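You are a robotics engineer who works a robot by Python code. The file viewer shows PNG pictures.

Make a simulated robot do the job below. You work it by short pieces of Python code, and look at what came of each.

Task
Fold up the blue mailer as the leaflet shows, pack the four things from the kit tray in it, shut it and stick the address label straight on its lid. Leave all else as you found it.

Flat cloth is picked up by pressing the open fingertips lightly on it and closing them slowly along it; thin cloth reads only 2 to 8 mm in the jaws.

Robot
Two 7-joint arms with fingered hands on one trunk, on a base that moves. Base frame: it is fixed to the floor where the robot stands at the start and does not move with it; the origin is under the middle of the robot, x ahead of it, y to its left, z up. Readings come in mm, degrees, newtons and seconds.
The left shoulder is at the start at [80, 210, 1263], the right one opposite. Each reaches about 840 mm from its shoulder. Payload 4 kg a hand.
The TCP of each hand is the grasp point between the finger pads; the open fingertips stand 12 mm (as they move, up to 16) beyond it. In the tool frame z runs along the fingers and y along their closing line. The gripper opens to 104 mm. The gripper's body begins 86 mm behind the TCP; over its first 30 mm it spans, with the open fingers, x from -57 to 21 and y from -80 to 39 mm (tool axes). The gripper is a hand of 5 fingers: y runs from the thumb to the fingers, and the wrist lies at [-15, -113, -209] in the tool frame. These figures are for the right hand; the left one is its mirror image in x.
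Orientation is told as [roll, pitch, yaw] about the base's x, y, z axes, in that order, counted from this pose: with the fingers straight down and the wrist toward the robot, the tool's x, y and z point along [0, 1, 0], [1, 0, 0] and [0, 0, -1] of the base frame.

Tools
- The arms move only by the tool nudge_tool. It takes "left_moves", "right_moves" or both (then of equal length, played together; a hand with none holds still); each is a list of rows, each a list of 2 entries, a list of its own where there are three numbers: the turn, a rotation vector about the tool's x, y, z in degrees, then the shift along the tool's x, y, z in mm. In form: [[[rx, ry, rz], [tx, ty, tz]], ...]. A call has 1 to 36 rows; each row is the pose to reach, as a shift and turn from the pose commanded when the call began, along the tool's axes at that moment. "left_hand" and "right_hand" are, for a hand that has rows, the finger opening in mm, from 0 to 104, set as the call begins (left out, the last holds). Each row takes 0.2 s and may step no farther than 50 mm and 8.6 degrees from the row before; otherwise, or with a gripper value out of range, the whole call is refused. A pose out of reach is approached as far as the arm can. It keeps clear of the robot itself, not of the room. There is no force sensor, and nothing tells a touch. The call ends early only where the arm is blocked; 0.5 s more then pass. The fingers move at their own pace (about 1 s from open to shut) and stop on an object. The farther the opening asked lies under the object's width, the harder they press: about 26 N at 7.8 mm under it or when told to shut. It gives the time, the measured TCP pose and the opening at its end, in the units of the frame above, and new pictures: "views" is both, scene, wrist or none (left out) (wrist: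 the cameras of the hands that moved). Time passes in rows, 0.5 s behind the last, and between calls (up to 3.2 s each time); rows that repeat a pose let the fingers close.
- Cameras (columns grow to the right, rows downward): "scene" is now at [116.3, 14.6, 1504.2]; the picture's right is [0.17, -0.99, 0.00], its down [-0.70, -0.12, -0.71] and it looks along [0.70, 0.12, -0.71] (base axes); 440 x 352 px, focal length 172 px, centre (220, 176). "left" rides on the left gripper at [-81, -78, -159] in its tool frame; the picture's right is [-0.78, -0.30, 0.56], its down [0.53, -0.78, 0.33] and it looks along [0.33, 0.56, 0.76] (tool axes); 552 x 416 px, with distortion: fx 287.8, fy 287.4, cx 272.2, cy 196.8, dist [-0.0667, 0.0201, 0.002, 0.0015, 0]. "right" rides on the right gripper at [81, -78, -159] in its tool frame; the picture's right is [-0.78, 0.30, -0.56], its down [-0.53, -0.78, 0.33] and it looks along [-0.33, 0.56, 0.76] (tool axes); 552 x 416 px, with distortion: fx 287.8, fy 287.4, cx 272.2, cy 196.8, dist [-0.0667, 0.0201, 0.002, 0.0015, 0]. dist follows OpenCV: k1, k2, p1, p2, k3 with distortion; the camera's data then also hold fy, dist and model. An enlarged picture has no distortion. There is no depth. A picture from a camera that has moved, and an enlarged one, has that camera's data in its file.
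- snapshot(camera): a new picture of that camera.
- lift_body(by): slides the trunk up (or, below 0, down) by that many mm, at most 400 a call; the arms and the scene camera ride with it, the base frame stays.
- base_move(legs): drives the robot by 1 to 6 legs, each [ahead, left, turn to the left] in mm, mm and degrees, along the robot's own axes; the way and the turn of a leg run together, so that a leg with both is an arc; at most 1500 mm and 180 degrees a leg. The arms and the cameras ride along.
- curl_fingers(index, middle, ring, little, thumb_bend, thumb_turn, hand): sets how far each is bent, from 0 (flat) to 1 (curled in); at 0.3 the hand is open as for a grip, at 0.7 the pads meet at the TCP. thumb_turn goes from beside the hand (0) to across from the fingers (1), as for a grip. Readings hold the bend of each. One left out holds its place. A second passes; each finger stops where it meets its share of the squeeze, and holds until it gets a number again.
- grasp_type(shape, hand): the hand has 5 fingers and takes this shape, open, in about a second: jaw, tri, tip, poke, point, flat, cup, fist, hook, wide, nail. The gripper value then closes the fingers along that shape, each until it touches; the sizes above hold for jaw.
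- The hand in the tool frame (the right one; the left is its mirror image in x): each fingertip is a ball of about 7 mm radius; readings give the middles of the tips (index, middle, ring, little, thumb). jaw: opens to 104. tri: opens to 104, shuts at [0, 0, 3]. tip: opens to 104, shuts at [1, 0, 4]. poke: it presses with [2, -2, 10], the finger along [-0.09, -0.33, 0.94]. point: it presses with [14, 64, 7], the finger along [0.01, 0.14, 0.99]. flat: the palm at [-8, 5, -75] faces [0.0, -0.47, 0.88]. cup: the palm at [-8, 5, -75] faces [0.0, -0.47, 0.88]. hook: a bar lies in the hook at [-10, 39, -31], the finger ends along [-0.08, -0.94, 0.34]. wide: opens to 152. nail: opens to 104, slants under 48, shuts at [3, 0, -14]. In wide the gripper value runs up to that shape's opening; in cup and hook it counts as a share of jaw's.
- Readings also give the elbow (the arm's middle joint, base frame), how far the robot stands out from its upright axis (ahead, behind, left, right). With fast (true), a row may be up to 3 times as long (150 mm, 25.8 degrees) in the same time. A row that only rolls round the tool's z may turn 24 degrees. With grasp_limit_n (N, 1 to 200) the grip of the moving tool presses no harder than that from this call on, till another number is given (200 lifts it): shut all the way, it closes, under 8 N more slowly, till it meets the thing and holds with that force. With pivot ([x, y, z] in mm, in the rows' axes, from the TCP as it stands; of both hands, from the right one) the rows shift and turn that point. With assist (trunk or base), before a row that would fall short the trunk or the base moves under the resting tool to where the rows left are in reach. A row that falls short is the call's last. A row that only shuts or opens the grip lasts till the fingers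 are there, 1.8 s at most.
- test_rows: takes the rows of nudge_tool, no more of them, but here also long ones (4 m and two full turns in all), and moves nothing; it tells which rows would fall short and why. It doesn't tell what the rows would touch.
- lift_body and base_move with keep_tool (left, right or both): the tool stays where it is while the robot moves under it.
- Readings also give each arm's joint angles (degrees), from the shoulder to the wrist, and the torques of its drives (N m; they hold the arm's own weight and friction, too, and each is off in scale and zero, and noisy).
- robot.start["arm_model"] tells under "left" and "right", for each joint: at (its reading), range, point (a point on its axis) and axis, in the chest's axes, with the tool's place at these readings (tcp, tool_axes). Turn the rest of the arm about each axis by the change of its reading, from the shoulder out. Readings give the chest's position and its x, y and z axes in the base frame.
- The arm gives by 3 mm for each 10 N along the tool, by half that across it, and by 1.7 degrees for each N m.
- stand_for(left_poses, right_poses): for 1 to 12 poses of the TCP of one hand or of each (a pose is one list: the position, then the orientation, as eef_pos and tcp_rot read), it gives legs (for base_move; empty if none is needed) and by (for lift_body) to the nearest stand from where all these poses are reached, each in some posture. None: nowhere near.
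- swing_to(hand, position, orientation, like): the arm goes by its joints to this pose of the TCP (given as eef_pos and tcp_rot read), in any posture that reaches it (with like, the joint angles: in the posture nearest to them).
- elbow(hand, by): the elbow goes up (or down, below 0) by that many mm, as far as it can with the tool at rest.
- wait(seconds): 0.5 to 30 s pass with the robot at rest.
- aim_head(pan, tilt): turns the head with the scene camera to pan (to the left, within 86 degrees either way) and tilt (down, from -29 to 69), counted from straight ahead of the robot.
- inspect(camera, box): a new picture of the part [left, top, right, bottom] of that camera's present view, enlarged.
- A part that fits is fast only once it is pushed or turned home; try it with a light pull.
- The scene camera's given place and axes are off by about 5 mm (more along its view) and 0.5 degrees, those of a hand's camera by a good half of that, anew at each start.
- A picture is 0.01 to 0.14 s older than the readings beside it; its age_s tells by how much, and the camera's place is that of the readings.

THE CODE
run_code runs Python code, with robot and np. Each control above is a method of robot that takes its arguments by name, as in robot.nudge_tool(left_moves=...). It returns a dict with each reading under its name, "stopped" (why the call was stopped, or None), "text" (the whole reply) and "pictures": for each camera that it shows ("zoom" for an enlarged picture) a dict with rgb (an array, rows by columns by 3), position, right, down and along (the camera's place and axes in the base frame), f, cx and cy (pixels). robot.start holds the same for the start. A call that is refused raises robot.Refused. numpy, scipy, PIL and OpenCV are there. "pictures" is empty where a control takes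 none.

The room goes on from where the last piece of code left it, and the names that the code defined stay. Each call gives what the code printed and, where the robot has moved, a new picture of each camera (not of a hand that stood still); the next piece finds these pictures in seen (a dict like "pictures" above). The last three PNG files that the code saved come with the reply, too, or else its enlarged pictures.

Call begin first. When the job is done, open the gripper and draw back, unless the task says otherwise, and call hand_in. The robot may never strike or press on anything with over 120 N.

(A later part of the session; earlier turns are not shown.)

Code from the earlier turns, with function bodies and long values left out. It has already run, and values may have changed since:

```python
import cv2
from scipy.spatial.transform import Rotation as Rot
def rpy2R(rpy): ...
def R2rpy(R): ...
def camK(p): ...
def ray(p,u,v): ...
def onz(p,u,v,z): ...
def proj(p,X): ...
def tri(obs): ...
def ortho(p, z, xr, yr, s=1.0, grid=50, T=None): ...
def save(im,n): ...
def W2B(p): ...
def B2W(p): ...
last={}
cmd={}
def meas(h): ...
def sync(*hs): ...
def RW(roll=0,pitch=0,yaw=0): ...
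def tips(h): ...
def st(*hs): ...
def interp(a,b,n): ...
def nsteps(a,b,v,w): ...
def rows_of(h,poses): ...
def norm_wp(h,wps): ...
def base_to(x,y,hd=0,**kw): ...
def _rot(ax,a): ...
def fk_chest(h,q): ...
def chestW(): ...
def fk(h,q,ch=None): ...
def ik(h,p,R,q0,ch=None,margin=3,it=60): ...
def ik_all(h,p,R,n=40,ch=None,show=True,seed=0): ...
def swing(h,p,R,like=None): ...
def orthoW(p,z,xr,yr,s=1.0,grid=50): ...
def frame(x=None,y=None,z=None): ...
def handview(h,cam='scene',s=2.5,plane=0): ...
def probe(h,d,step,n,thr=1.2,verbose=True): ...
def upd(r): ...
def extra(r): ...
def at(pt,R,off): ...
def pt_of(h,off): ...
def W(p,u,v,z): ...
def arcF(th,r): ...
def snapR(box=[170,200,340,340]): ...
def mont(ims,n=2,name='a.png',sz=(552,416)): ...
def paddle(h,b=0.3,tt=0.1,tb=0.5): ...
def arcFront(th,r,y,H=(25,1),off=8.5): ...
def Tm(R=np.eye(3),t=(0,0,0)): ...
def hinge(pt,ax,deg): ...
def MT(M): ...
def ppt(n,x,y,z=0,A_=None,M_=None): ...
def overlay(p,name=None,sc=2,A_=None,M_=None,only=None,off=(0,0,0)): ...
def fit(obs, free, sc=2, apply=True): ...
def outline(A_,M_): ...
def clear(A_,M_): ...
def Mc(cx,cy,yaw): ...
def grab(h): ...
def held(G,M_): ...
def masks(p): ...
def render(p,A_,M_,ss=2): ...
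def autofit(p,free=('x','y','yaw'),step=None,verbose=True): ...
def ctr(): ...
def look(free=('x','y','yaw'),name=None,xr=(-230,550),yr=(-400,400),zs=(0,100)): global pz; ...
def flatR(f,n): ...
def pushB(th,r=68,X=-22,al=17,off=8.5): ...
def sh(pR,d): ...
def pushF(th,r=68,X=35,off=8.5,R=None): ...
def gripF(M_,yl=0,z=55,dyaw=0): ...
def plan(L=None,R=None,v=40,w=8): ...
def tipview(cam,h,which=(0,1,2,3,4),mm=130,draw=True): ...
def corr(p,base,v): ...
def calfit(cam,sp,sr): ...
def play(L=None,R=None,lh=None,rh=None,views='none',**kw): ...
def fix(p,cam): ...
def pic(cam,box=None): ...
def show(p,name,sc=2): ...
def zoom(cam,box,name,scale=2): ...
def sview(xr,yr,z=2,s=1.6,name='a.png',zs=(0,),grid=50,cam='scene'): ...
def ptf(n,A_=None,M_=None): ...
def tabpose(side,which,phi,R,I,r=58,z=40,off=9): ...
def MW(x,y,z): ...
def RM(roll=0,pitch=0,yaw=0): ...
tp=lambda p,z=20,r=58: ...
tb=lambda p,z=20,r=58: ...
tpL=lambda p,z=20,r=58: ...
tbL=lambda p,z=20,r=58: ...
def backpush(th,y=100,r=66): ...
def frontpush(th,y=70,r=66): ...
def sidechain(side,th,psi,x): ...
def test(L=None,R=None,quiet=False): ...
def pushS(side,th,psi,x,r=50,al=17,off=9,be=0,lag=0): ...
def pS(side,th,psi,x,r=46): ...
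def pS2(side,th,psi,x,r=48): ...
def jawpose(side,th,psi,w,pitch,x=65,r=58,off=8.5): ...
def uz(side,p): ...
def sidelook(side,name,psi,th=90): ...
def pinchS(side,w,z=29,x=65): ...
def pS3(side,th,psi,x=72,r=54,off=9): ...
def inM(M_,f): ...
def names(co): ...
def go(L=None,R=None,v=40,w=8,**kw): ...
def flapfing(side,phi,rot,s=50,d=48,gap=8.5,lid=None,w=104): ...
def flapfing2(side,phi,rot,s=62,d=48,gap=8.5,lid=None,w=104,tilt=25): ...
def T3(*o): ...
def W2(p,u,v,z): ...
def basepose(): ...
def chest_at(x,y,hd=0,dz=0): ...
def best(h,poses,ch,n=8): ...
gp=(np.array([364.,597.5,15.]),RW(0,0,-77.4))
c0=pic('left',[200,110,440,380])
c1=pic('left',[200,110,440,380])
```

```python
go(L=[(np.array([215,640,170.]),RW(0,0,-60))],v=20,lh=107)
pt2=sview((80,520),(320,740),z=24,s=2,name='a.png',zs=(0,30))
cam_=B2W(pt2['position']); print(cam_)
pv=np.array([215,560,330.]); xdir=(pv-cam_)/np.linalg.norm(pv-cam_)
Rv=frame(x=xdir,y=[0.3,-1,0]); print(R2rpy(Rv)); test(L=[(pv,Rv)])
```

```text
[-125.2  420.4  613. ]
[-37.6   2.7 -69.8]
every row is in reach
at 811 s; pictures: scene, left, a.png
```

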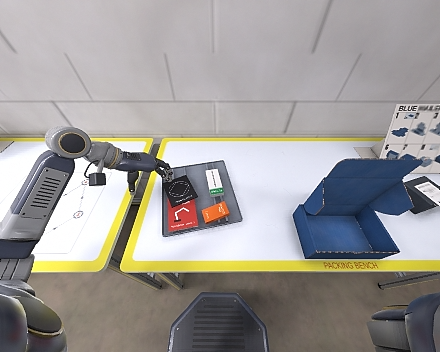

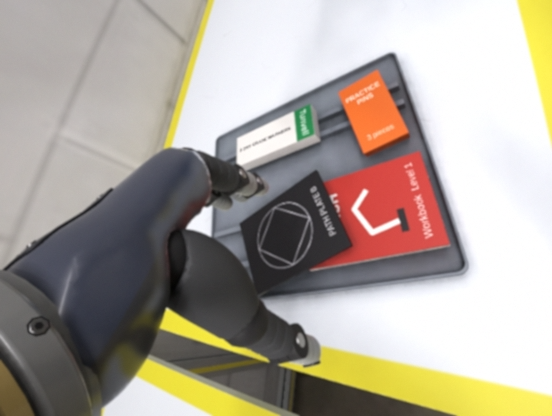

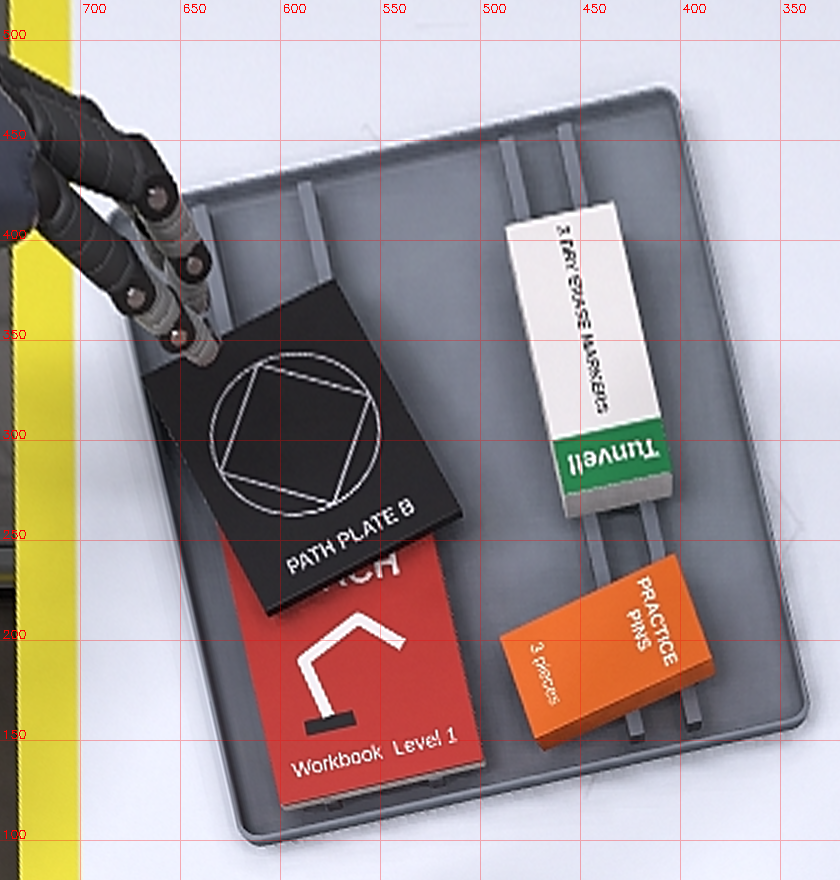

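```python
go(L=[(pv,Rv)],v=30,lh=107)
def hv(h,cam='scene',s=4,plane=0,zr=(-25,110),yr=(-95,95)):
    pos,R=meas(h); p=pic(cam)
    cs=np.array([[0,a,-b] for a in yr for b in zr])@R.T+pos
    uv=proj(p,W2B(cs)); H,Wd=p['rgb'].shape[:2]
    pz_=pic(cam,[max(0,uv[:,0].min()),max(0,uv[:,1].min()),min(Wd,uv[:,0].max()+1),min(H,uv[:,1].max()+1)])
    T=lambda q: W2B(np.stack([np.full(len(q),plane),-q[:,1],-q[:,0]],1)@R.T+pos)
    return ortho(pz_,0,zr,yr,s,20,T)
ims=[hv('left')]; print(last['left_grip_width'],np.round(last['left_fingertips'],1).tolist(),[ (k,last[k]) for k in last if 'left' in k and ('bend' in k or 'curl' in k or 'finger' in k and 'tips' not in k)])
upd(robot.grasp_type(shape='jaw',hand='left')); go(L=[None]*4,lh=104); ims.append(hv('left')); print(last['left_grip_width'],np.round(last['left_fingertips'],1).tolist(),[ (k,last[k]) for k in last if 'left' in k and ('bend' in k or 'curl' in k or 'finger' in k and 'tips' not in k)])
save(np.hstack(ims),'a.png')
```

```text
97.1 [[-5.4, 56.5, 3.6], [11.5, 60.6, 3.0], [26.6, 61.4, -1.4], [43.3, 57.6, -19.8], [-0.1, -61.0, 1.4]] [('left_bend', [0.31, 0.29, 0.29, 0.3, 0.35, 0.97])]
96.7 [[-5.9, 59.3, 3.0], [11.1, 59.1, 3.8], [27.6, 60.3, 0.4], [43.1, 57.0, -19.1], [-0.1, -60.4, 1.3]] [('left_bend', [0.31, 0.3, 0.3, 0.3, 0.3, 0.97])]
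at 820 s; pictures: scene, left, a.png
```

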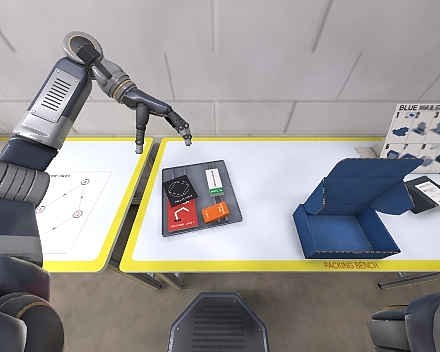

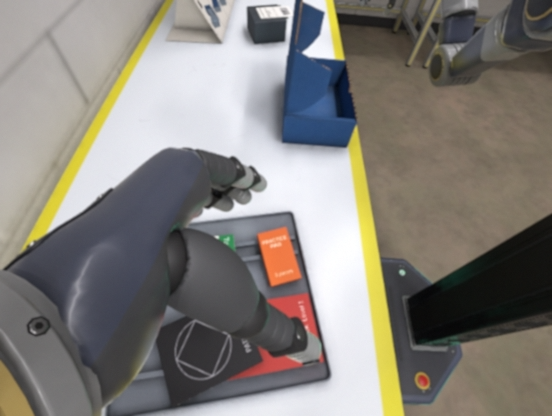

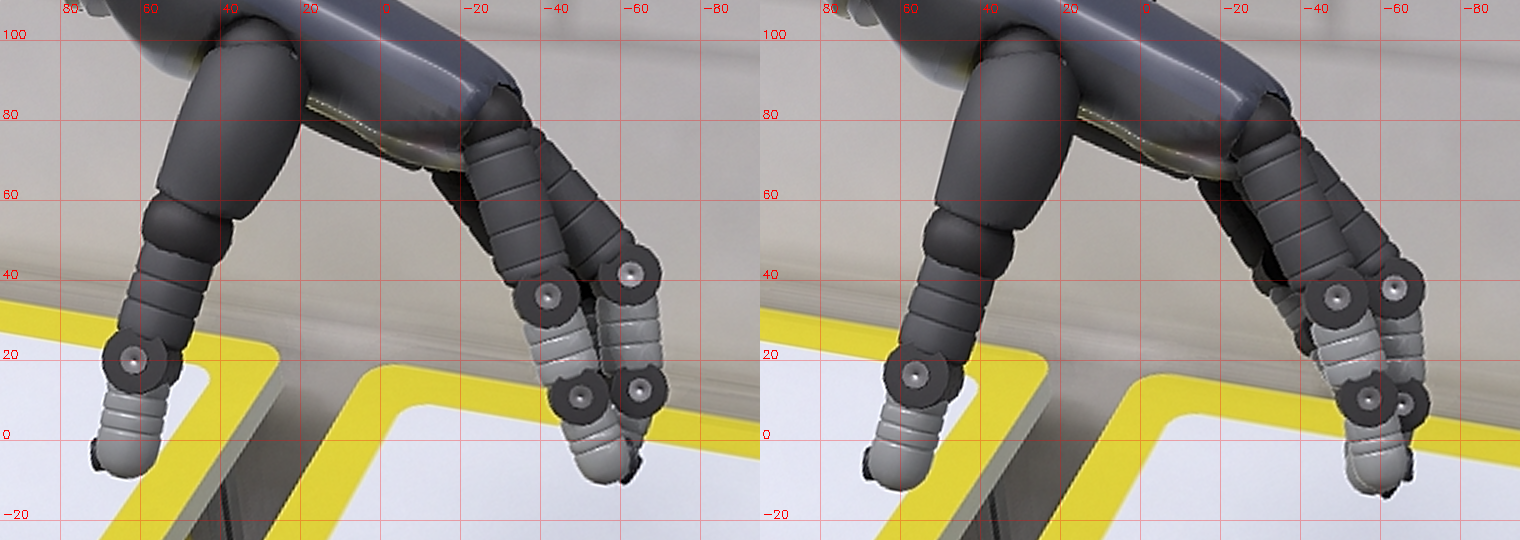

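```python
upd(robot.grasp_type(shape='wide',hand='left'))
go(L=[(np.array([297,589,110.]),RW(0,0,-64))],v=25,lh=124)
S_=sview((200,400),(490,690),z=None,name='a.png',zs=(15,30))
L_=sview((200,400),(490,690),z=None,name='b.png',zs=(15,30),cam='left')
```

```text
at 826 s; pictures: scene, left, a.png, b.png
```

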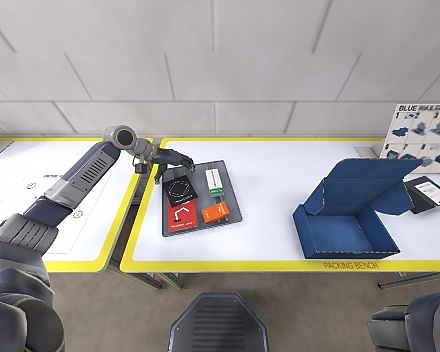

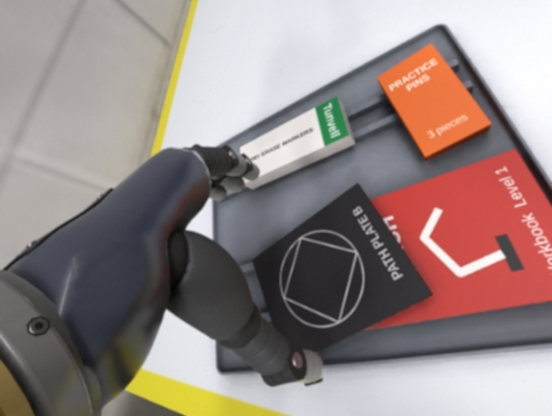

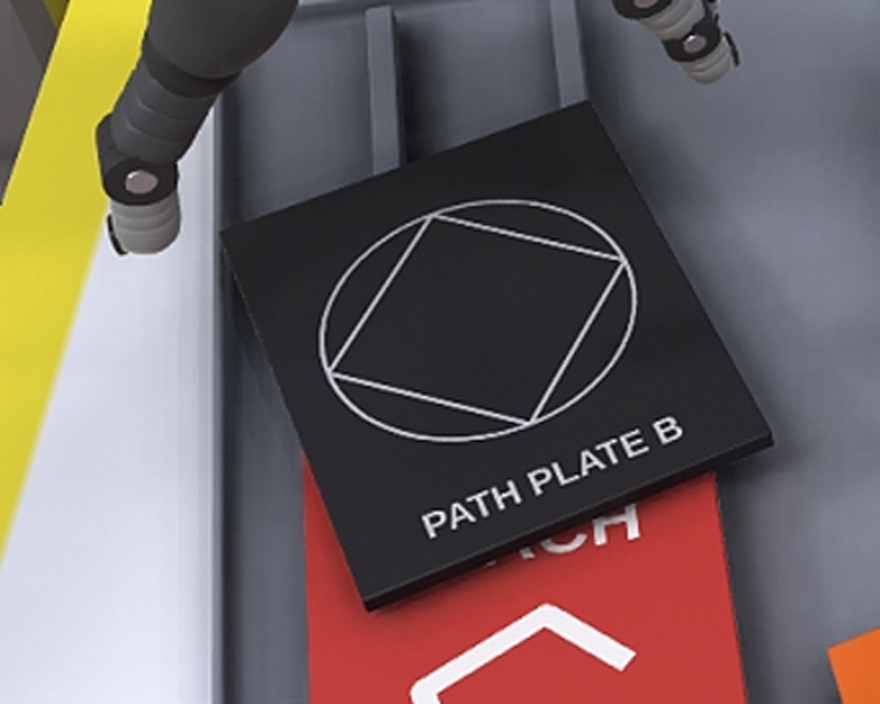

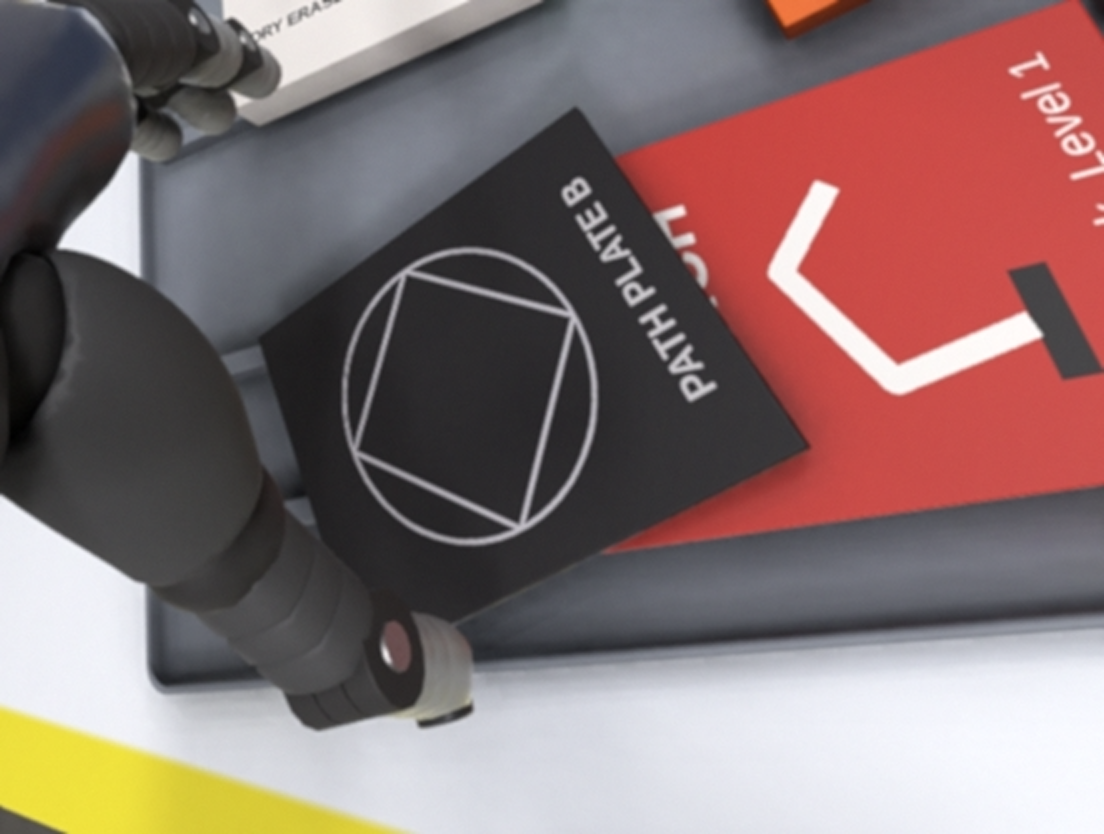

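```python
Q={}
for k,o in {'nr':[(S_,773,434),(L_,577,108)],'nl':[(S_,365,598),(L_,809,446)],'fr':[(S_,587,100),(L_,260,339)],
 'sf':[(S_,433,215),(L_,356,451)],'sr':[(S_,625,260),(L_,407,271)],'sn':[(S_,532,423),(L_,575,317)],'sl':[(S_,331,373),(L_,522,527)]}.items():
    Q[k],res_=T3(*o); print(k,Q[k],res_)
cen=(Q['nl']+Q['fr'])/2; e1=Q['fr']-Q['nr']; e2=Q['nl']-Q['nr']
print(cen,np.linalg.norm(e1),np.linalg.norm(e2),np.degrees(np.arctan2(e1[1],e1[0])),np.degrees(np.arctan2(e2[1],e2[0]))-90,np.degrees(np.arcsin(e1[2]/140)),np.degrees(np.arcsin(e2[2]/108)))
def widepose(cen,yaw,zth,zfi,slope=0,w=107,dx=0):
    # thumb centre at height zth, middle tip at zfi (at contact); yaw of the long axis
    a=np.radians(yaw); ex=np.array([np.cos(a)*np.cos(np.radians(slope)),np.sin(a)*np.cos(np.radians(slope)),np.sin(np.radians(slope))]); ey=np.array([np.sin(a),-np.cos(a),0])
    t=np.arcsin((zfi-zth+1.8)/(w+15)); ey=ey*np.cos(t)+np.array([0,0,np.sin(t)])
    R=frame(x=ex,y=ey); c=np.array([cen[0],cen[1],0])+dx*ex*[1,1,0]
    z=zth-(R@np.array([0,-61,1.3]))[2]
    return (np.array([c[0],c[1],z]),R)
gp=widepose(cen,26,12,17,slope=-4,dx=-2); print(gp[0],R2rpy(gp[1])); test(L=[sh(gp,[0,0,40]),gp])
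```

```text
nr [263.2 508.2  27. ] [0.3, 0.3]
nl [211.5 604.9  30.4] [0.1, 0.1]
fr [384.9 574.3  19.2] [0.2, 0.2]
sf [339.7 611.2  21.9] [0.5, 0.5]
sr [322.2 554.6  24.4] [0.3, 0.3]
sn [266.7 572.1  26.1] [0.2, 0.2]
sl [284.3 628.8  23.5] [0.4, 0.4]
[298.2 589.6  24.8] 138.6561437399694 109.70506325136468 28.49390257817603 28.15463673943063 -3.2003604735417794 1.7812139282744244
[296.4 588.7  16.7] [ -4.   -3.2 -63.8]
every row is in reach
at 826 s; pictures: scene
```

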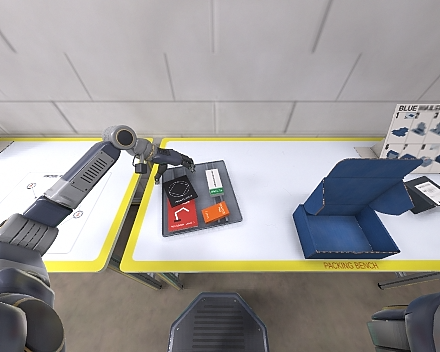

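```python
gp=widepose(cen,28.3,11,16,slope=-3.5,dx=1)
go(L=[sh(gp,[0,0,35])],v=12,lh=122); go(L=[gp,None],v=3); st('left'); print(tips('left'))
go(L=[None]*6,lh=98,grasp_limit_n=12); st('left'); print(tips('left'))
go(L=[sh(cmd['left'],[0,0,16]),None],v=3); st('left'); print(tips('left'))
def creep(n=3,dt=3,box=[230,110,450,330]):
    g=lambda: cv2.cvtColor(pic('left',box)['rgb'],cv2.COLOR_RGB2GRAY)
    ims=[g()]
    for i in range(n): upd(robot.wait(seconds=dt)); ims.append(g())
    return ims
ims=creep(3,3)
def flow(a,b,roi):
    m=np.zeros_like(a); m[roi[1]:roi[3],roi[0]:roi[2]]=255
    f=cv2.goodFeaturesToTrack(a,20,0.1,8,mask=m); n_,s_,e_=cv2.calcOpticalFlowPyrLK(a,b,f,None); d=(n_-f)[s_[:,0]==1,0]; return np.round(np.median(d,0),2),np.round(np.abs(d).max(0),1)
print([flow(ims[0],i_,(130,100,400,330)) for i_ in ims[1:]]); save(np.hstack([ims[0],ims[-1]]),'a.png'); print(tips('left'))
```

```text
left pos [298.6 590.5  15.7] rpy [ -3.3  -2.9 -61.6] err [-0.4  0.4  0. ] w 124.2 q [ 47.  53. -74.  71.  82. -64. -50.] elb [-19.8 820.  202.8]
[[325.8 528.   22.2]
 [341.2 535.   20.6]
 [354.9 544.2  22.4]
 [368.8 554.5  41. ]
 [267.2 650.9  16.3]]
left pos [298.3 590.3  16.2] rpy [ -3.3  -2.8 -61.9] err [-0.7  0.2  0.5] w 109.3 q [ 47.  53. -74.  71.  82. -64. -50.] elb [-18.9 818.4 205.2]
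[[322.9 531.8  18.6]
 [336.5 541.4  15.9]
 [350.9 548.7  18.3]
 [362.7 562.3  33.9]
 [269.8 643.7  12.1]]
left pos [296.6 589.4  30.2] rpy [ -3.2  -2.8 -61.6] err [-2.5 -0.6 -1.5] w 108.4 q [ 48.  54. -74.  72.  82. -66. -48.] elb [-15.2 822.6 208.6]
[[320.2 531.6  32.6]
 [334.6 541.7  29.6]
 [349.5 549.1  31.4]
 [361.1 561.8  48. ]
 [267.6 642.9  27. ]]
[(array([1. , 0.5], dtype=float32), array([1. , 0.6], dtype=float32)), (array([-0.9, -3. ], dtype=float32), array([1.5, 3.4], dtype=float32)), (array([4.5, 2.3], dtype=float32), array([5.1, 3.4], dtype=float32))]
[[320.5 533.7  32.9]
 [334.6 541.6  29.5]
 [349.5 549.   31.3]
 [361.1 561.7  47.9]
 [267.4 643.1  25.8]]
at 843 s; pictures: scene, left, a.png
```

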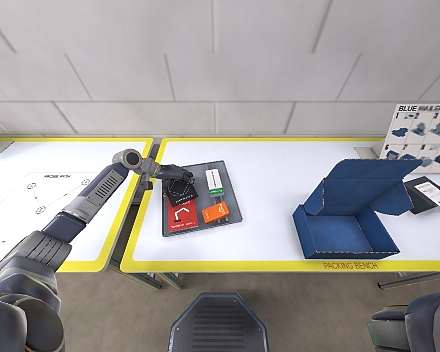

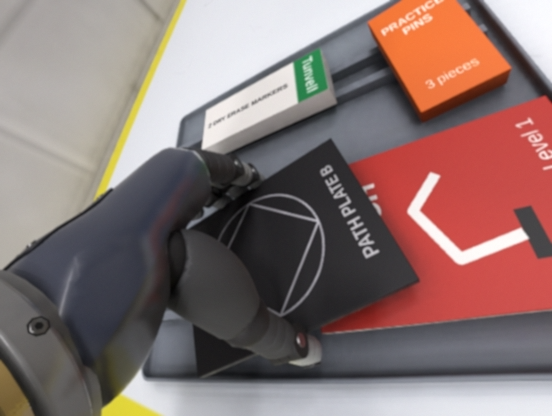

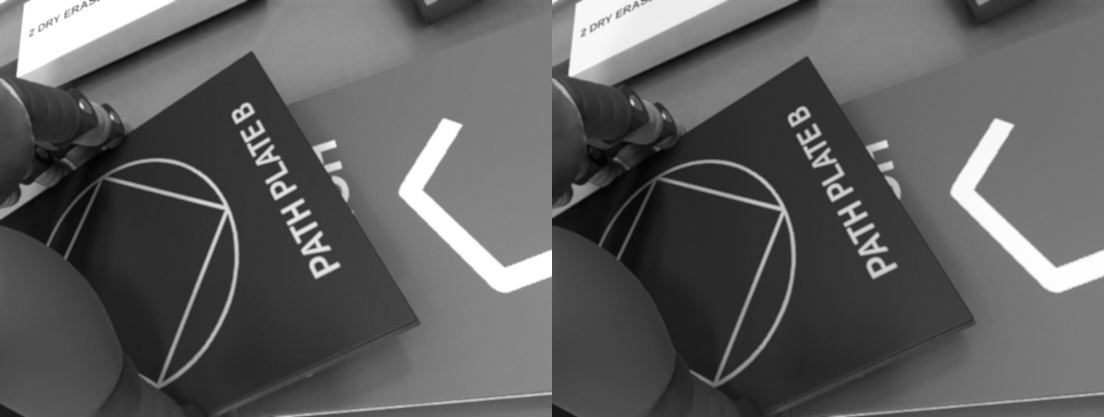

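```python
P0=np.array([[[251,53]],[[417,321]],[[229,212]],[[160,383]],[[104,180]]],np.float32)
prev=ims[0]; Pk=P0.copy()
def track(im):
    global prev,Pk
    Pk,_,_=cv2.calcOpticalFlowPyrLK(prev,im,Pk,None,winSize=(21,21)); prev=im; return np.round((Pk-P0)[:,0],1).tolist()
for i_ in ims[1:]: print(track(i_))
for i_ in range(10):
    upd(robot.wait(seconds=1.5)); im=cv2.cvtColor(pic('left',[230,110,450,330])['rgb'],cv2.COLOR_RGB2GRAY)
    print(track(im),last['left_grip_width'],last['left_bend'])
save(np.hstack([ims[0],im]),'a.png')
```

```text
[[1.0, 0.5], [1.2999999523162842, 0.5], [0.800000011920929, 0.30000001192092896], [0.5, 0.0], [0.6000000238418579, 0.10000000149011612]]
[[-2.0, -3.200000047683716], [0.30000001192092896, -4.400000095367432], [-0.4000000059604645, -2.299999952316284], [1.5, -1.600000023841858], [-0.30000001192092896, -0.8999999761581421]]
[[3.5999999046325684, 4.5], [4.900000095367432, -0.10000000149011612], [4.5, 1.2000000476837158], [4.300000190734863, -1.2000000476837158], [2.0999999046325684, 0.6000000238418579]]
[[9.399999618530273, 16.399999618530273], [5.5, 7.800000190734863], [7.5, 6.5], [2.4000000953674316, 0.800000011920929], [3.299999952316284, 3.0]] 107.7 [0.28, 0.3, 0.29, 0.33, 0.38, 0.97]
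[[9.300000190734863, 16.200000762939453], [5.699999809265137, 7.699999809265137], [7.5, 6.400000095367432], [2.5, 0.699999988079071], [3.299999952316284, 3.0]] 107.7 [0.28, 0.3, 0.29, 0.33, 0.38, 0.97]
[[7.400000095367432, 11.100000381469727], [4.900000095367432, 5.5], [6.099999904632568, 4.5], [2.5999999046325684, 0.5], [2.799999952316284, 2.0]] 107.9 [0.29, 0.3, 0.29, 0.33, 0.37, 0.97]
[[9.399999618530273, 16.399999618530273], [5.5, 8.399999618530273], [7.099999904632568, 6.699999809265137], [1.7999999523162842, 0.6000000238418579], [3.5999999046325684, 3.200000047683716]] 107.4 [0.28, 0.3, 0.29, 0.34, 0.38, 0.97]
[[9.199999809265137, 16.899999618530273], [3.9000000953674316, 7.5], [7.199999809265137, 6.400000095367432], [1.899999976158142, 0.30000001192092896], [3.4000000953674316, 3.0999999046325684]] 107.3 [0.28, 0.3, 0.29, 0.34, 0.38, 0.97]
[[10.100000381469727, 16.5], [9.0, 6.0], [8.399999618530273, 7.0], [4.300000190734863, 1.100000023841858], [5.800000190734863, 5.0]] 106.7 [0.28, 0.3, 0.3, 0.34, 0.36, 0.97]
[[8.699999809265137, 16.5], [7.099999904632568, 1.600000023841858], [7.699999809265137, 5.5], [4.199999809265137, -0.4000000059604645], [6.300000190734863, 5.400000095367432]] 107.7 [0.28, 0.3, 0.3, 0.34, 0.38, 0.97]
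[[7.699999809265137, 15.600000381469727], [4.300000190734863, -0.5], [7.099999904632568, 3.799999952316284], [3.799999952316284, -2.5999999046325684], [5.400000095367432, 3.5999999046325684]] 97.5 [0.28, 0.29, 0.29, 0.34, 0.36, 0.97]
[[6.5, 13.100000381469727], [4.199999809265137, -4.699999809265137], [6.199999809265137, 1.7000000476837158], [4.099999904632568, -5.5], [5.900000095367432, 2.700000047683716]] 97.8 [0.27, 0.29, 0.29, 0.34, 0.35, 0.96]
[[3.299999952316284, 10.0], [2.799999952316284, -2.799999952316284], [9.899999618530273, 7.699999809265137], [20.799999237060547, -0.4000000059604645], [17.100000381469727, 10.899999618530273]] 104.5 [0.32, 0.3, 0.3, 0.33, 0.37, 0.97]
at 858 s; pictures: scene, left, a.png
```

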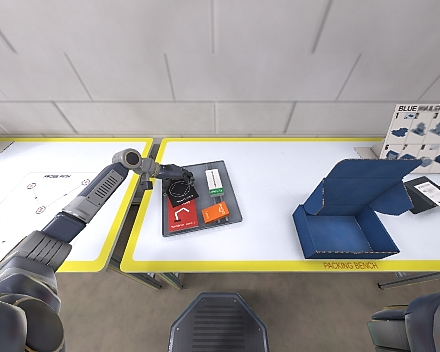

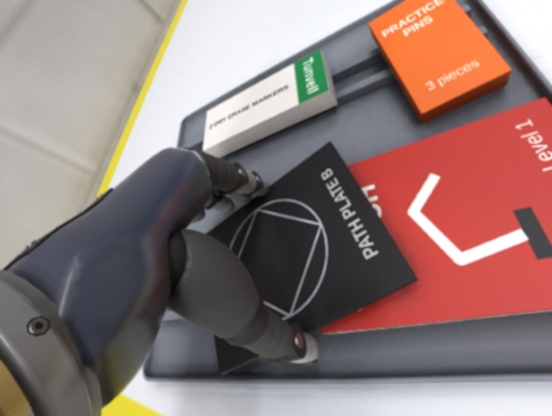

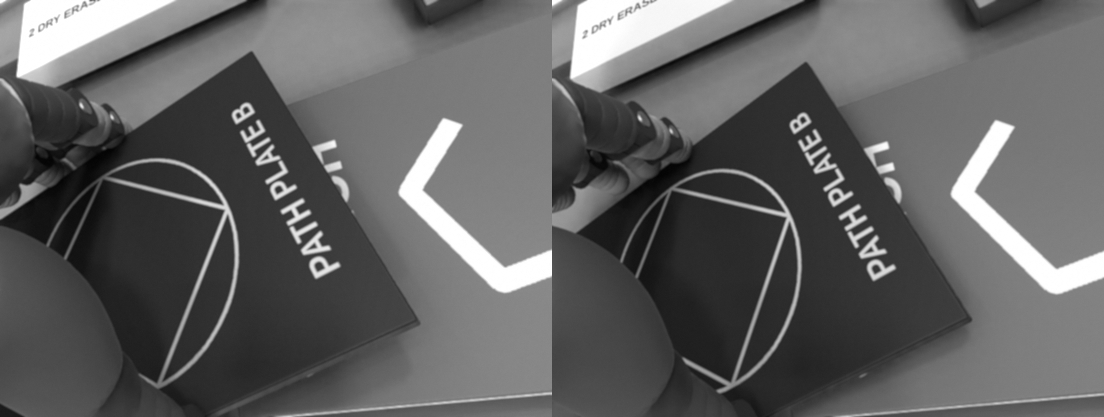

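```python
go(L=[sh(gp,[0,0,8])],v=2)
go(L=[None]*3,lh=122)
go(L=[sh(gp,[0,0,60])],v=8)
S_=sview((200,400),(490,690),z=None,name=None,zs=(15,30)); pL2_=pic('left')
save(np.hstack([orthoW(S_,25,(200,410),(490,690),3,20),orthoW(pL2_,25,(200,410),(490,690),3,20)]),'a.png')
r_=upd(robot.curl_fingers(hand='left',index=0.24,middle=0.24,ring=0.24,little=0.24,thumb_bend=0.24,thumb_turn=1.0)); print(last['left_bend'],np.round(last['left_fingertips'],1).tolist())
r_=upd(robot.curl_fingers(hand='left',index=0.3,middle=0.3,ring=0.3,little=0.3,thumb_bend=0.3,thumb_turn=1.0)); print(last['left_bend'],np.round(last['left_fingertips'],1).tolist())
r_=upd(robot.curl_fingers(hand='left',index=0.36,middle=0.36,ring=0.36,little=0.36,thumb_bend=0.36,thumb_turn=1.0)); print(last['left_bend'],np.round(last['left_fingertips'],1).tolist())
```

```text
[0.26, 0.24, 0.24, 0.25, 0.14, 0.97] [[-7.1, 64.6, 0.2], [11.2, 68.0, 2.4], [28.2, 68.4, -1.8], [45.4, 60.7, -22.8], [-0.9, -64.1, 0.0]]
[0.31, 0.3, 0.3, 0.34, 0.33, 0.97] [[-6.1, 56.8, 2.8], [10.4, 60.1, 3.7], [28.3, 60.4, -0.6], [43.3, 55.1, -18.2], [0.1, -59.9, 1.9]]
[0.29, 0.36, 0.36, 0.4, 0.36, 0.98] [[-6.9, 61.4, 2.2], [10.9, 52.2, 4.4], [27.8, 52.5, 0.1], [42.1, 49.2, -13.9], [-0.1, -51.9, 2.9]]
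at 866 s; pictures: scene, left, a.png
```

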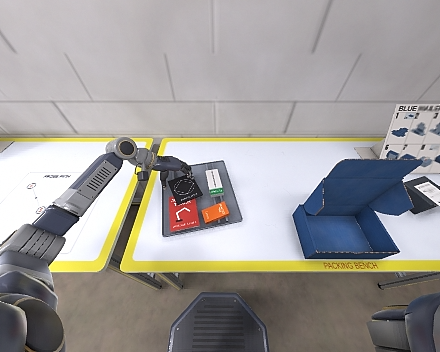

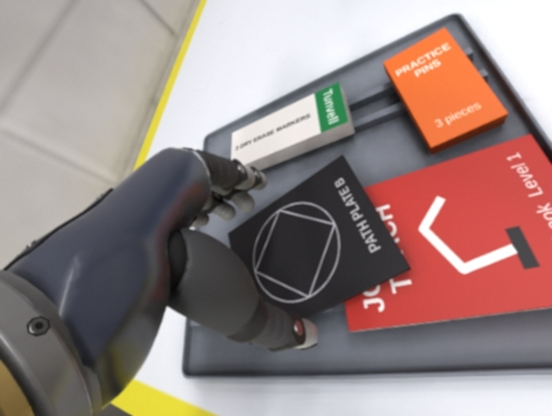

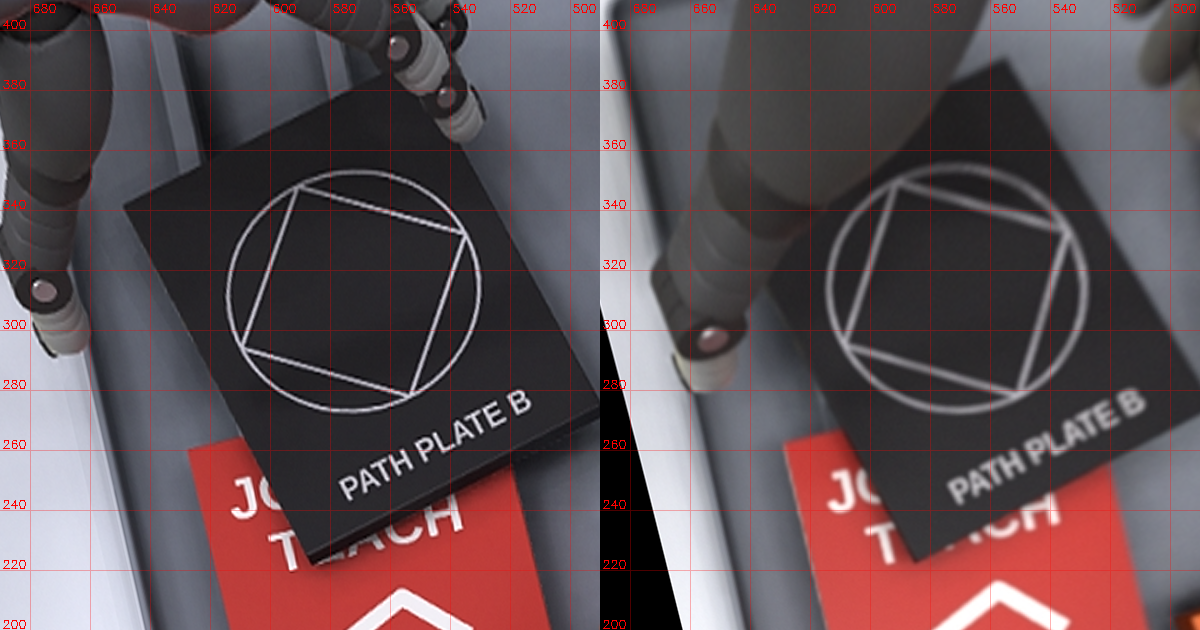

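```python
def watch(n=6,dt=0.5,h='left'):
    for i in range(n):
        upd(robot.wait(seconds=dt)); print(last[h+'_grip_width'],last[h+'_bend'],np.round(np.array(last[h+'_fingertips'])[:,1],1))
watch(5)
print('limit off'); go(L=[None]*2,grasp_limit_n=200)
r_=upd(robot.curl_fingers(hand='left',index=0.25,middle=0.25,ring=0.25,little=0.25,thumb_bend=0.25,thumb_turn=1.0)); watch(2)
r_=upd(robot.curl_fingers(hand='left',index=0.36,middle=0.36,ring=0.36,little=0.36,thumb_bend=0.36,thumb_turn=1.0)); watch(5)
print('wide'); upd(robot.grasp_type(shape='wide',hand='left')); go(L=[None]*4,lh=107); watch(6)
```

```text
97.8 [0.29, 0.36, 0.36, 0.41, 0.36, 0.98] [ 61.4  52.2  52.5  48.1 -51.9]
97.8 [0.29, 0.36, 0.36, 0.41, 0.36, 0.98] [ 61.4  52.2  52.5  48.1 -51.9]
97.8 [0.29, 0.36, 0.36, 0.41, 0.36, 0.98] [ 61.4  52.2  52.5  48.1 -51.9]
97.8 [0.29, 0.36, 0.36, 0.41, 0.36, 0.98] [ 61.4  52.2  52.5  48.1 -51.9]
97.8 [0.29, 0.36, 0.36, 0.41, 0.36, 0.98] [ 61.4  52.2  52.5  48.1 -51.9]
limit off
114.9 [0.25, 0.25, 0.25, 0.24, 0.24, 0.97] [ 66.2  67.6  66.1  60.8 -64.1]
114.9 [0.25, 0.25, 0.25, 0.24, 0.23, 0.97] [ 66.2  67.6  66.1  60.8 -64.1]
96.5 [0.3, 0.36, 0.36, 0.36, 0.36, 0.98] [ 59.6  51.3  51.3  51.7 -52.4]
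96.5 [0.3, 0.36, 0.36, 0.36, 0.36, 0.98] [ 59.6  51.3  51.3  51.7 -52.4]
96.5 [0.3, 0.36, 0.36, 0.36, 0.36, 0.98] [ 59.6  51.3  51.3  51.7 -52.4]
96.5 [0.3, 0.36, 0.36, 0.36, 0.36, 0.98] [ 59.6  51.3  51.3  51.7 -52.4]
96.5 [0.3, 0.36, 0.36, 0.36, 0.36, 0.98] [ 59.6  51.3  51.3  51.7 -52.4]
wide
104.9 [0.29, 0.29, 0.29, 0.29, 0.29, 0.97] [ 59.9  60.2  61.3  57.5 -61.2]
104.9 [0.29, 0.29, 0.29, 0.29, 0.29, 0.97] [ 59.9  60.2  61.3  57.5 -61.2]
104.9 [0.29, 0.29, 0.29, 0.29, 0.29, 0.97] [ 59.9  60.2  61.3  57.5 -61.2]
104.9 [0.29, 0.29, 0.29, 0.29, 0.29, 0.97] [ 59.9  60.2  61.3  57.5 -61.2]
104.9 [0.29, 0.29, 0.29, 0.29, 0.29, 0.97] [ 59.9  60.2  61.3  57.5 -61.2]
104.9 [0.29, 0.29, 0.29, 0.29, 0.29, 0.97] [ 59.9  60.2  61.3  57.5 -61.2]
at 881 s; pictures: scene, left
```

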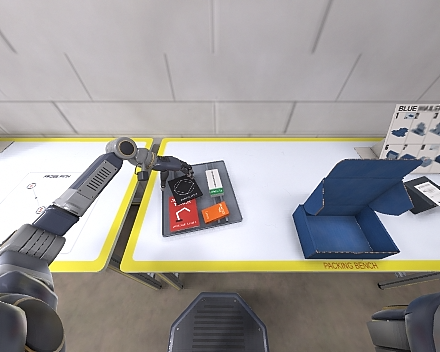

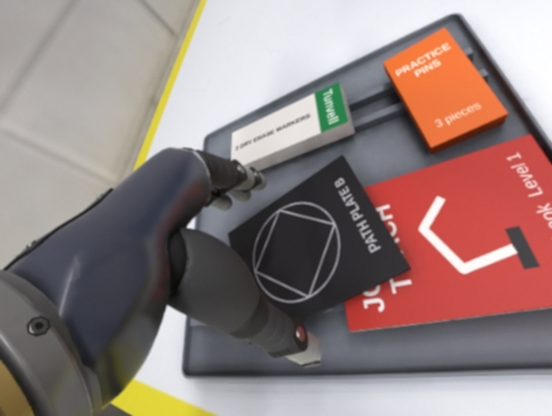

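```python
go(L=[(np.array([305,572,110.]),RW(0,0,-62))],v=15,lh=124)
S_=sview((200,410),(470,670),z=None,name='a.png',zs=(15,30))
L_=sview((200,410),(470,670),z=None,name='b.png',zs=(15,30),cam='left')
```

```text
at 882 s; pictures: scene, left, a.png, b.png
```

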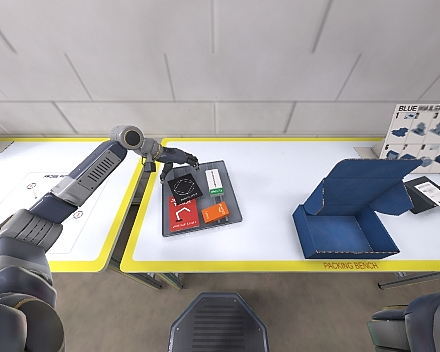

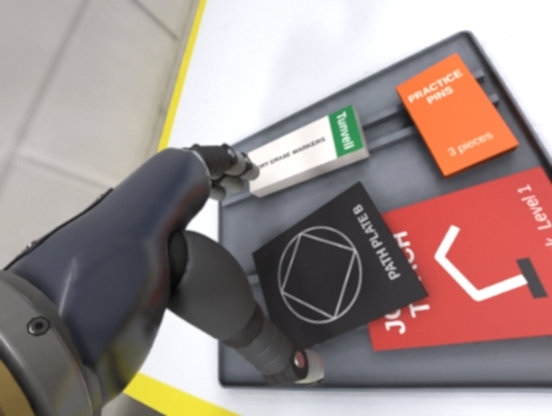

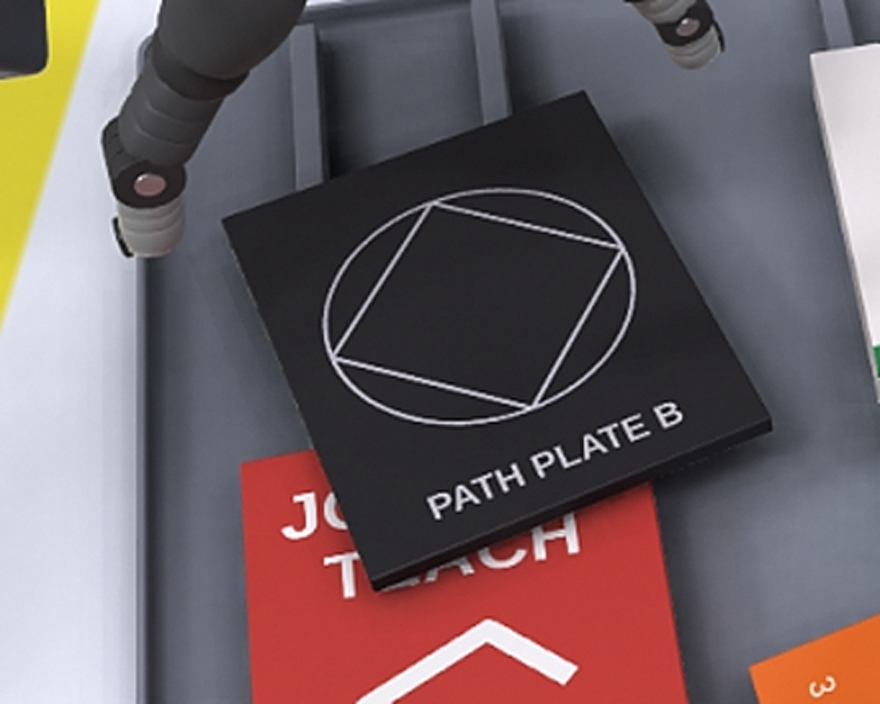

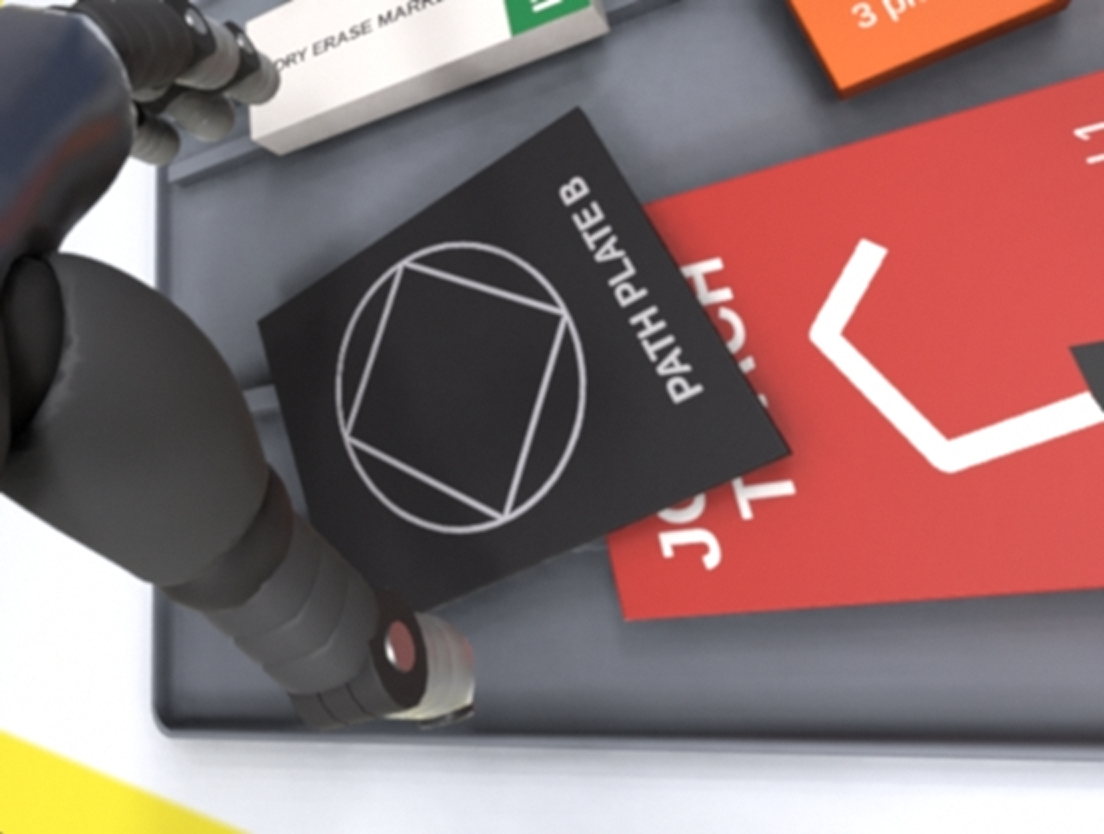

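```python
for k,o in {'nr':[(S_,772,419),(L_,579,106)],'nl':[(S_,371,581),(L_,790,452)],'fr':[(S_,584,91),(L_,258,322)]}.items():
    Q[k],res_=T3(*o); print(k,Q[k],res_)
cen=(Q['nl']+Q['fr'])/2; e1=Q['fr']-Q['nr']; e2=Q['nl']-Q['nr']
yw=(np.degrees(np.arctan2(e1[1],e1[0]))+np.degrees(np.arctan2(e2[1],e2[0]))-90)/2; print(cen,yw)
gp=widepose(cen,yw,11,15,slope=-3.5,dx=3)
go(L=[sh(gp,[0,0,35])],v=12,lh=122,grasp_limit_n=22); go(L=[gp,None],v=3); st('left'); print(tips('left'))
upd(robot.curl_fingers(hand='left',index=0.30,middle=0.38,ring=0.38,little=0.3,thumb_bend=0.42,thumb_turn=1.0)); upd(robot.wait(seconds=0.5))
st('left'); print(tips('left'),last['left_bend'])
go(L=[sh(cmd['left'],[0,0,18]),None],v=3); st('left'); print(tips('left'),last['left_bend'])
gz=lambda: cv2.cvtColor(pic('left',[230,110,450,330])['rgb'],cv2.COLOR_RGB2GRAY)
im0=gz(); save(im0,'b.png')
m_=np.zeros_like(im0); m_[100:400,90:330]=255
P0=cv2.goodFeaturesToTrack(im0,5,0.1,60,mask=m_); prev=im0; Pk=P0.copy(); print(P0[:,0])
for i_ in range(6):
    upd(robot.wait(seconds=2)); im=gz(); print(np.round(np.array(track(im),float),1).tolist(),last['left_bend'])
save(np.hstack([im0,im]),'a.png')
```

```text
nr [272.1 488.9  28.7] [0.1, 0.1]
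nl [221.2 585.8  31.1] [0.1, 0.1]
fr [395.2 553.7  18.9] [0.4, 0.4]
[308.2 569.8  25. ] 27.76311548976024
left pos [309.5 571.5  15.2] rpy [ -3.4  -2.6 -62.1] err [-1.3  0.4  0. ] w 122.3 q [ 43.  54. -73.  68.  82. -63. -49.] elb [ -1.9 813.  209.3]
[[335.7 510.5  21.3]
 [351.4 516.5  20.1]
 [366.2 524.1  22. ]
 [378.6 535.6  40.7]
 [277.3 631.2  16.3]]
left pos [309.4 572.1  16. ] rpy [ -3.6  -2.4 -62.2] err [-1.4  1.   0.8] w 111.5 q [ 43.  54. -73.  68.  82. -64. -48.] elb [ -1.8 811.9 209.7]
[[333.  513.7  17.1]
 [346.4 525.5  15. ]
 [361.5 533.5  17.8]
 [376.2 542.3  36. ]
 [285.7 631.7  13.8]] [0.27, 0.31, 0.31, 0.3, 0.34, 0.98]
left pos [310.4 570.1  34.3] rpy [ -3.5  -2.5 -62.1] err [-0.5 -1.   1.1] w 110.9 q [ 43.  55. -72.  70.  82. -65. -47.] elb [  1.1 812.9 214.2]
[[334.1 511.7  35.5]
 [347.4 523.6  33.4]
 [362.5 531.6  36.2]
 [377.2 540.5  54.5]
 [285.  628.2  32.7]] [0.28, 0.31, 0.31, 0.3, 0.34, 0.98]
[[114. 122.]
 [264. 163.]
 [313. 257.]
 [221. 218.]
 [162. 389.]]
[[-0.0, -0.0], [0.0, -0.0], [-0.0, 0.0], [-0.0, 0.0], [0.1, -0.1]] [0.28, 0.31, 0.31, 0.3, 0.34, 0.98]
[[-0.1, -0.1], [0.0, -0.0], [-0.1, 0.0], [-0.0, 0.0], [0.1, -0.1]] [0.28, 0.31, 0.31, 0.3, 0.34, 0.98]
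[[-0.0, -0.0], [0.0, -0.0], [-0.0, 0.0], [-0.0, 0.0], [0.1, -0.1]] [0.28, 0.31, 0.31, 0.3, 0.34, 0.98]
[[-0.1, -0.1], [0.0, -0.0], [-0.1, 0.0], [-0.0, 0.0], [0.1, -0.1]] [0.28, 0.31, 0.31, 0.3, 0.34, 0.98]
[[-0.1, -0.1], [0.0, -0.1], [-0.1, 0.0], [-0.0, 0.0], [0.2, -0.2]] [0.28, 0.31, 0.31, 0.3, 0.34, 0.98]
[[-0.1, -0.1], [0.0, -0.1], [-0.1, 0.0], [-0.0, 0.0], [0.1, -0.1]] [0.28, 0.31, 0.31, 0.3, 0.34, 0.98]
at 902 s; pictures: scene, left, b.png, a.png
```

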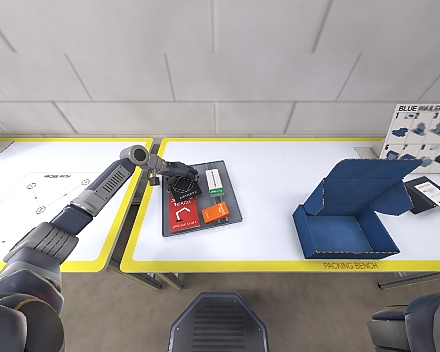

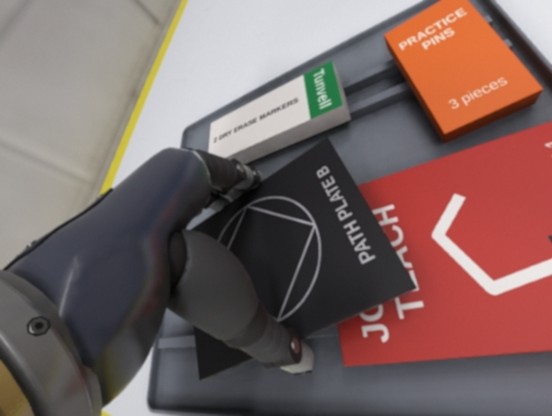

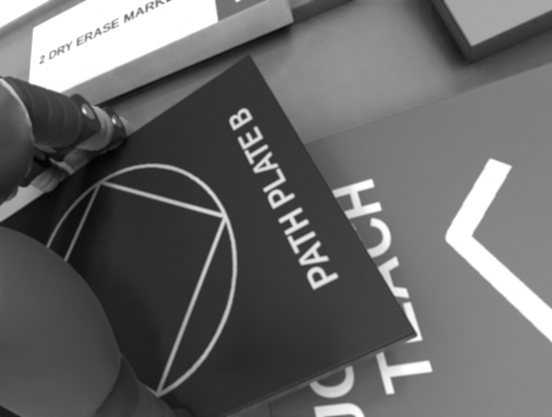

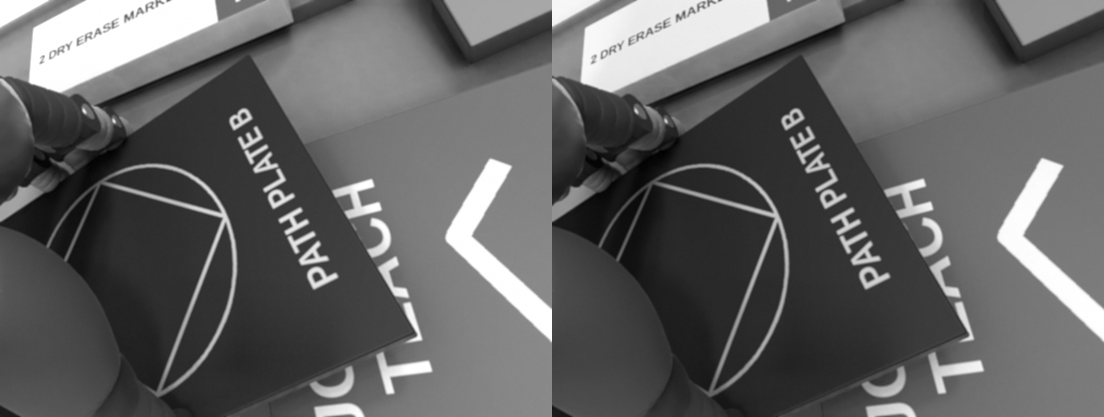

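```python
def relpose(cen,e1,e2,hand):
    Ri=frame(x=e1,y=e2); p_,R_=hand
    return (R_.T@(cen-p_),R_.T@Ri)          # item top centre and axes (x long, z up) in tool frame
def hand_for(rel,top,yaw):
    Ri=Rot.from_euler('z',yaw,degrees=True).as_matrix(); R=Ri@rel[1].T
    return (np.array(top,float)-R@rel[0],R)
rel=relpose(cen,e1,e2,(np.array([309.4,572.1,16.]),gp[1])); print(rel)
go(L=[sh(cmd['left'],[0,0,40])],v=8)
go(L=[hand_for(rel,[250,500,85],40)],v=15,w=3)
base_to(-400,250); st('left')
im=gz(); save(np.hstack([im0,im]),'a.png')
```

```text
(array([-2.7,  1.9, -8.8]), array([[ 1. , -0. ,  0. ],
       [-0. , -1. ,  0.1],
       [ 0. , -0.1, -1. ]]))
base [-404.6  243.8] -3.552713678800501e-15 None
left pos [ 91.2 316.9  76.4] rpy [  0.8  -3.9 -50.4] err [0. 0. 0.] w 110.6 q [ 48.  51. -81.  99.  56. -62.  -8.] elb [-181.2  634.8  198.6]
at 907 s; pictures: scene, right, left, a.png
```

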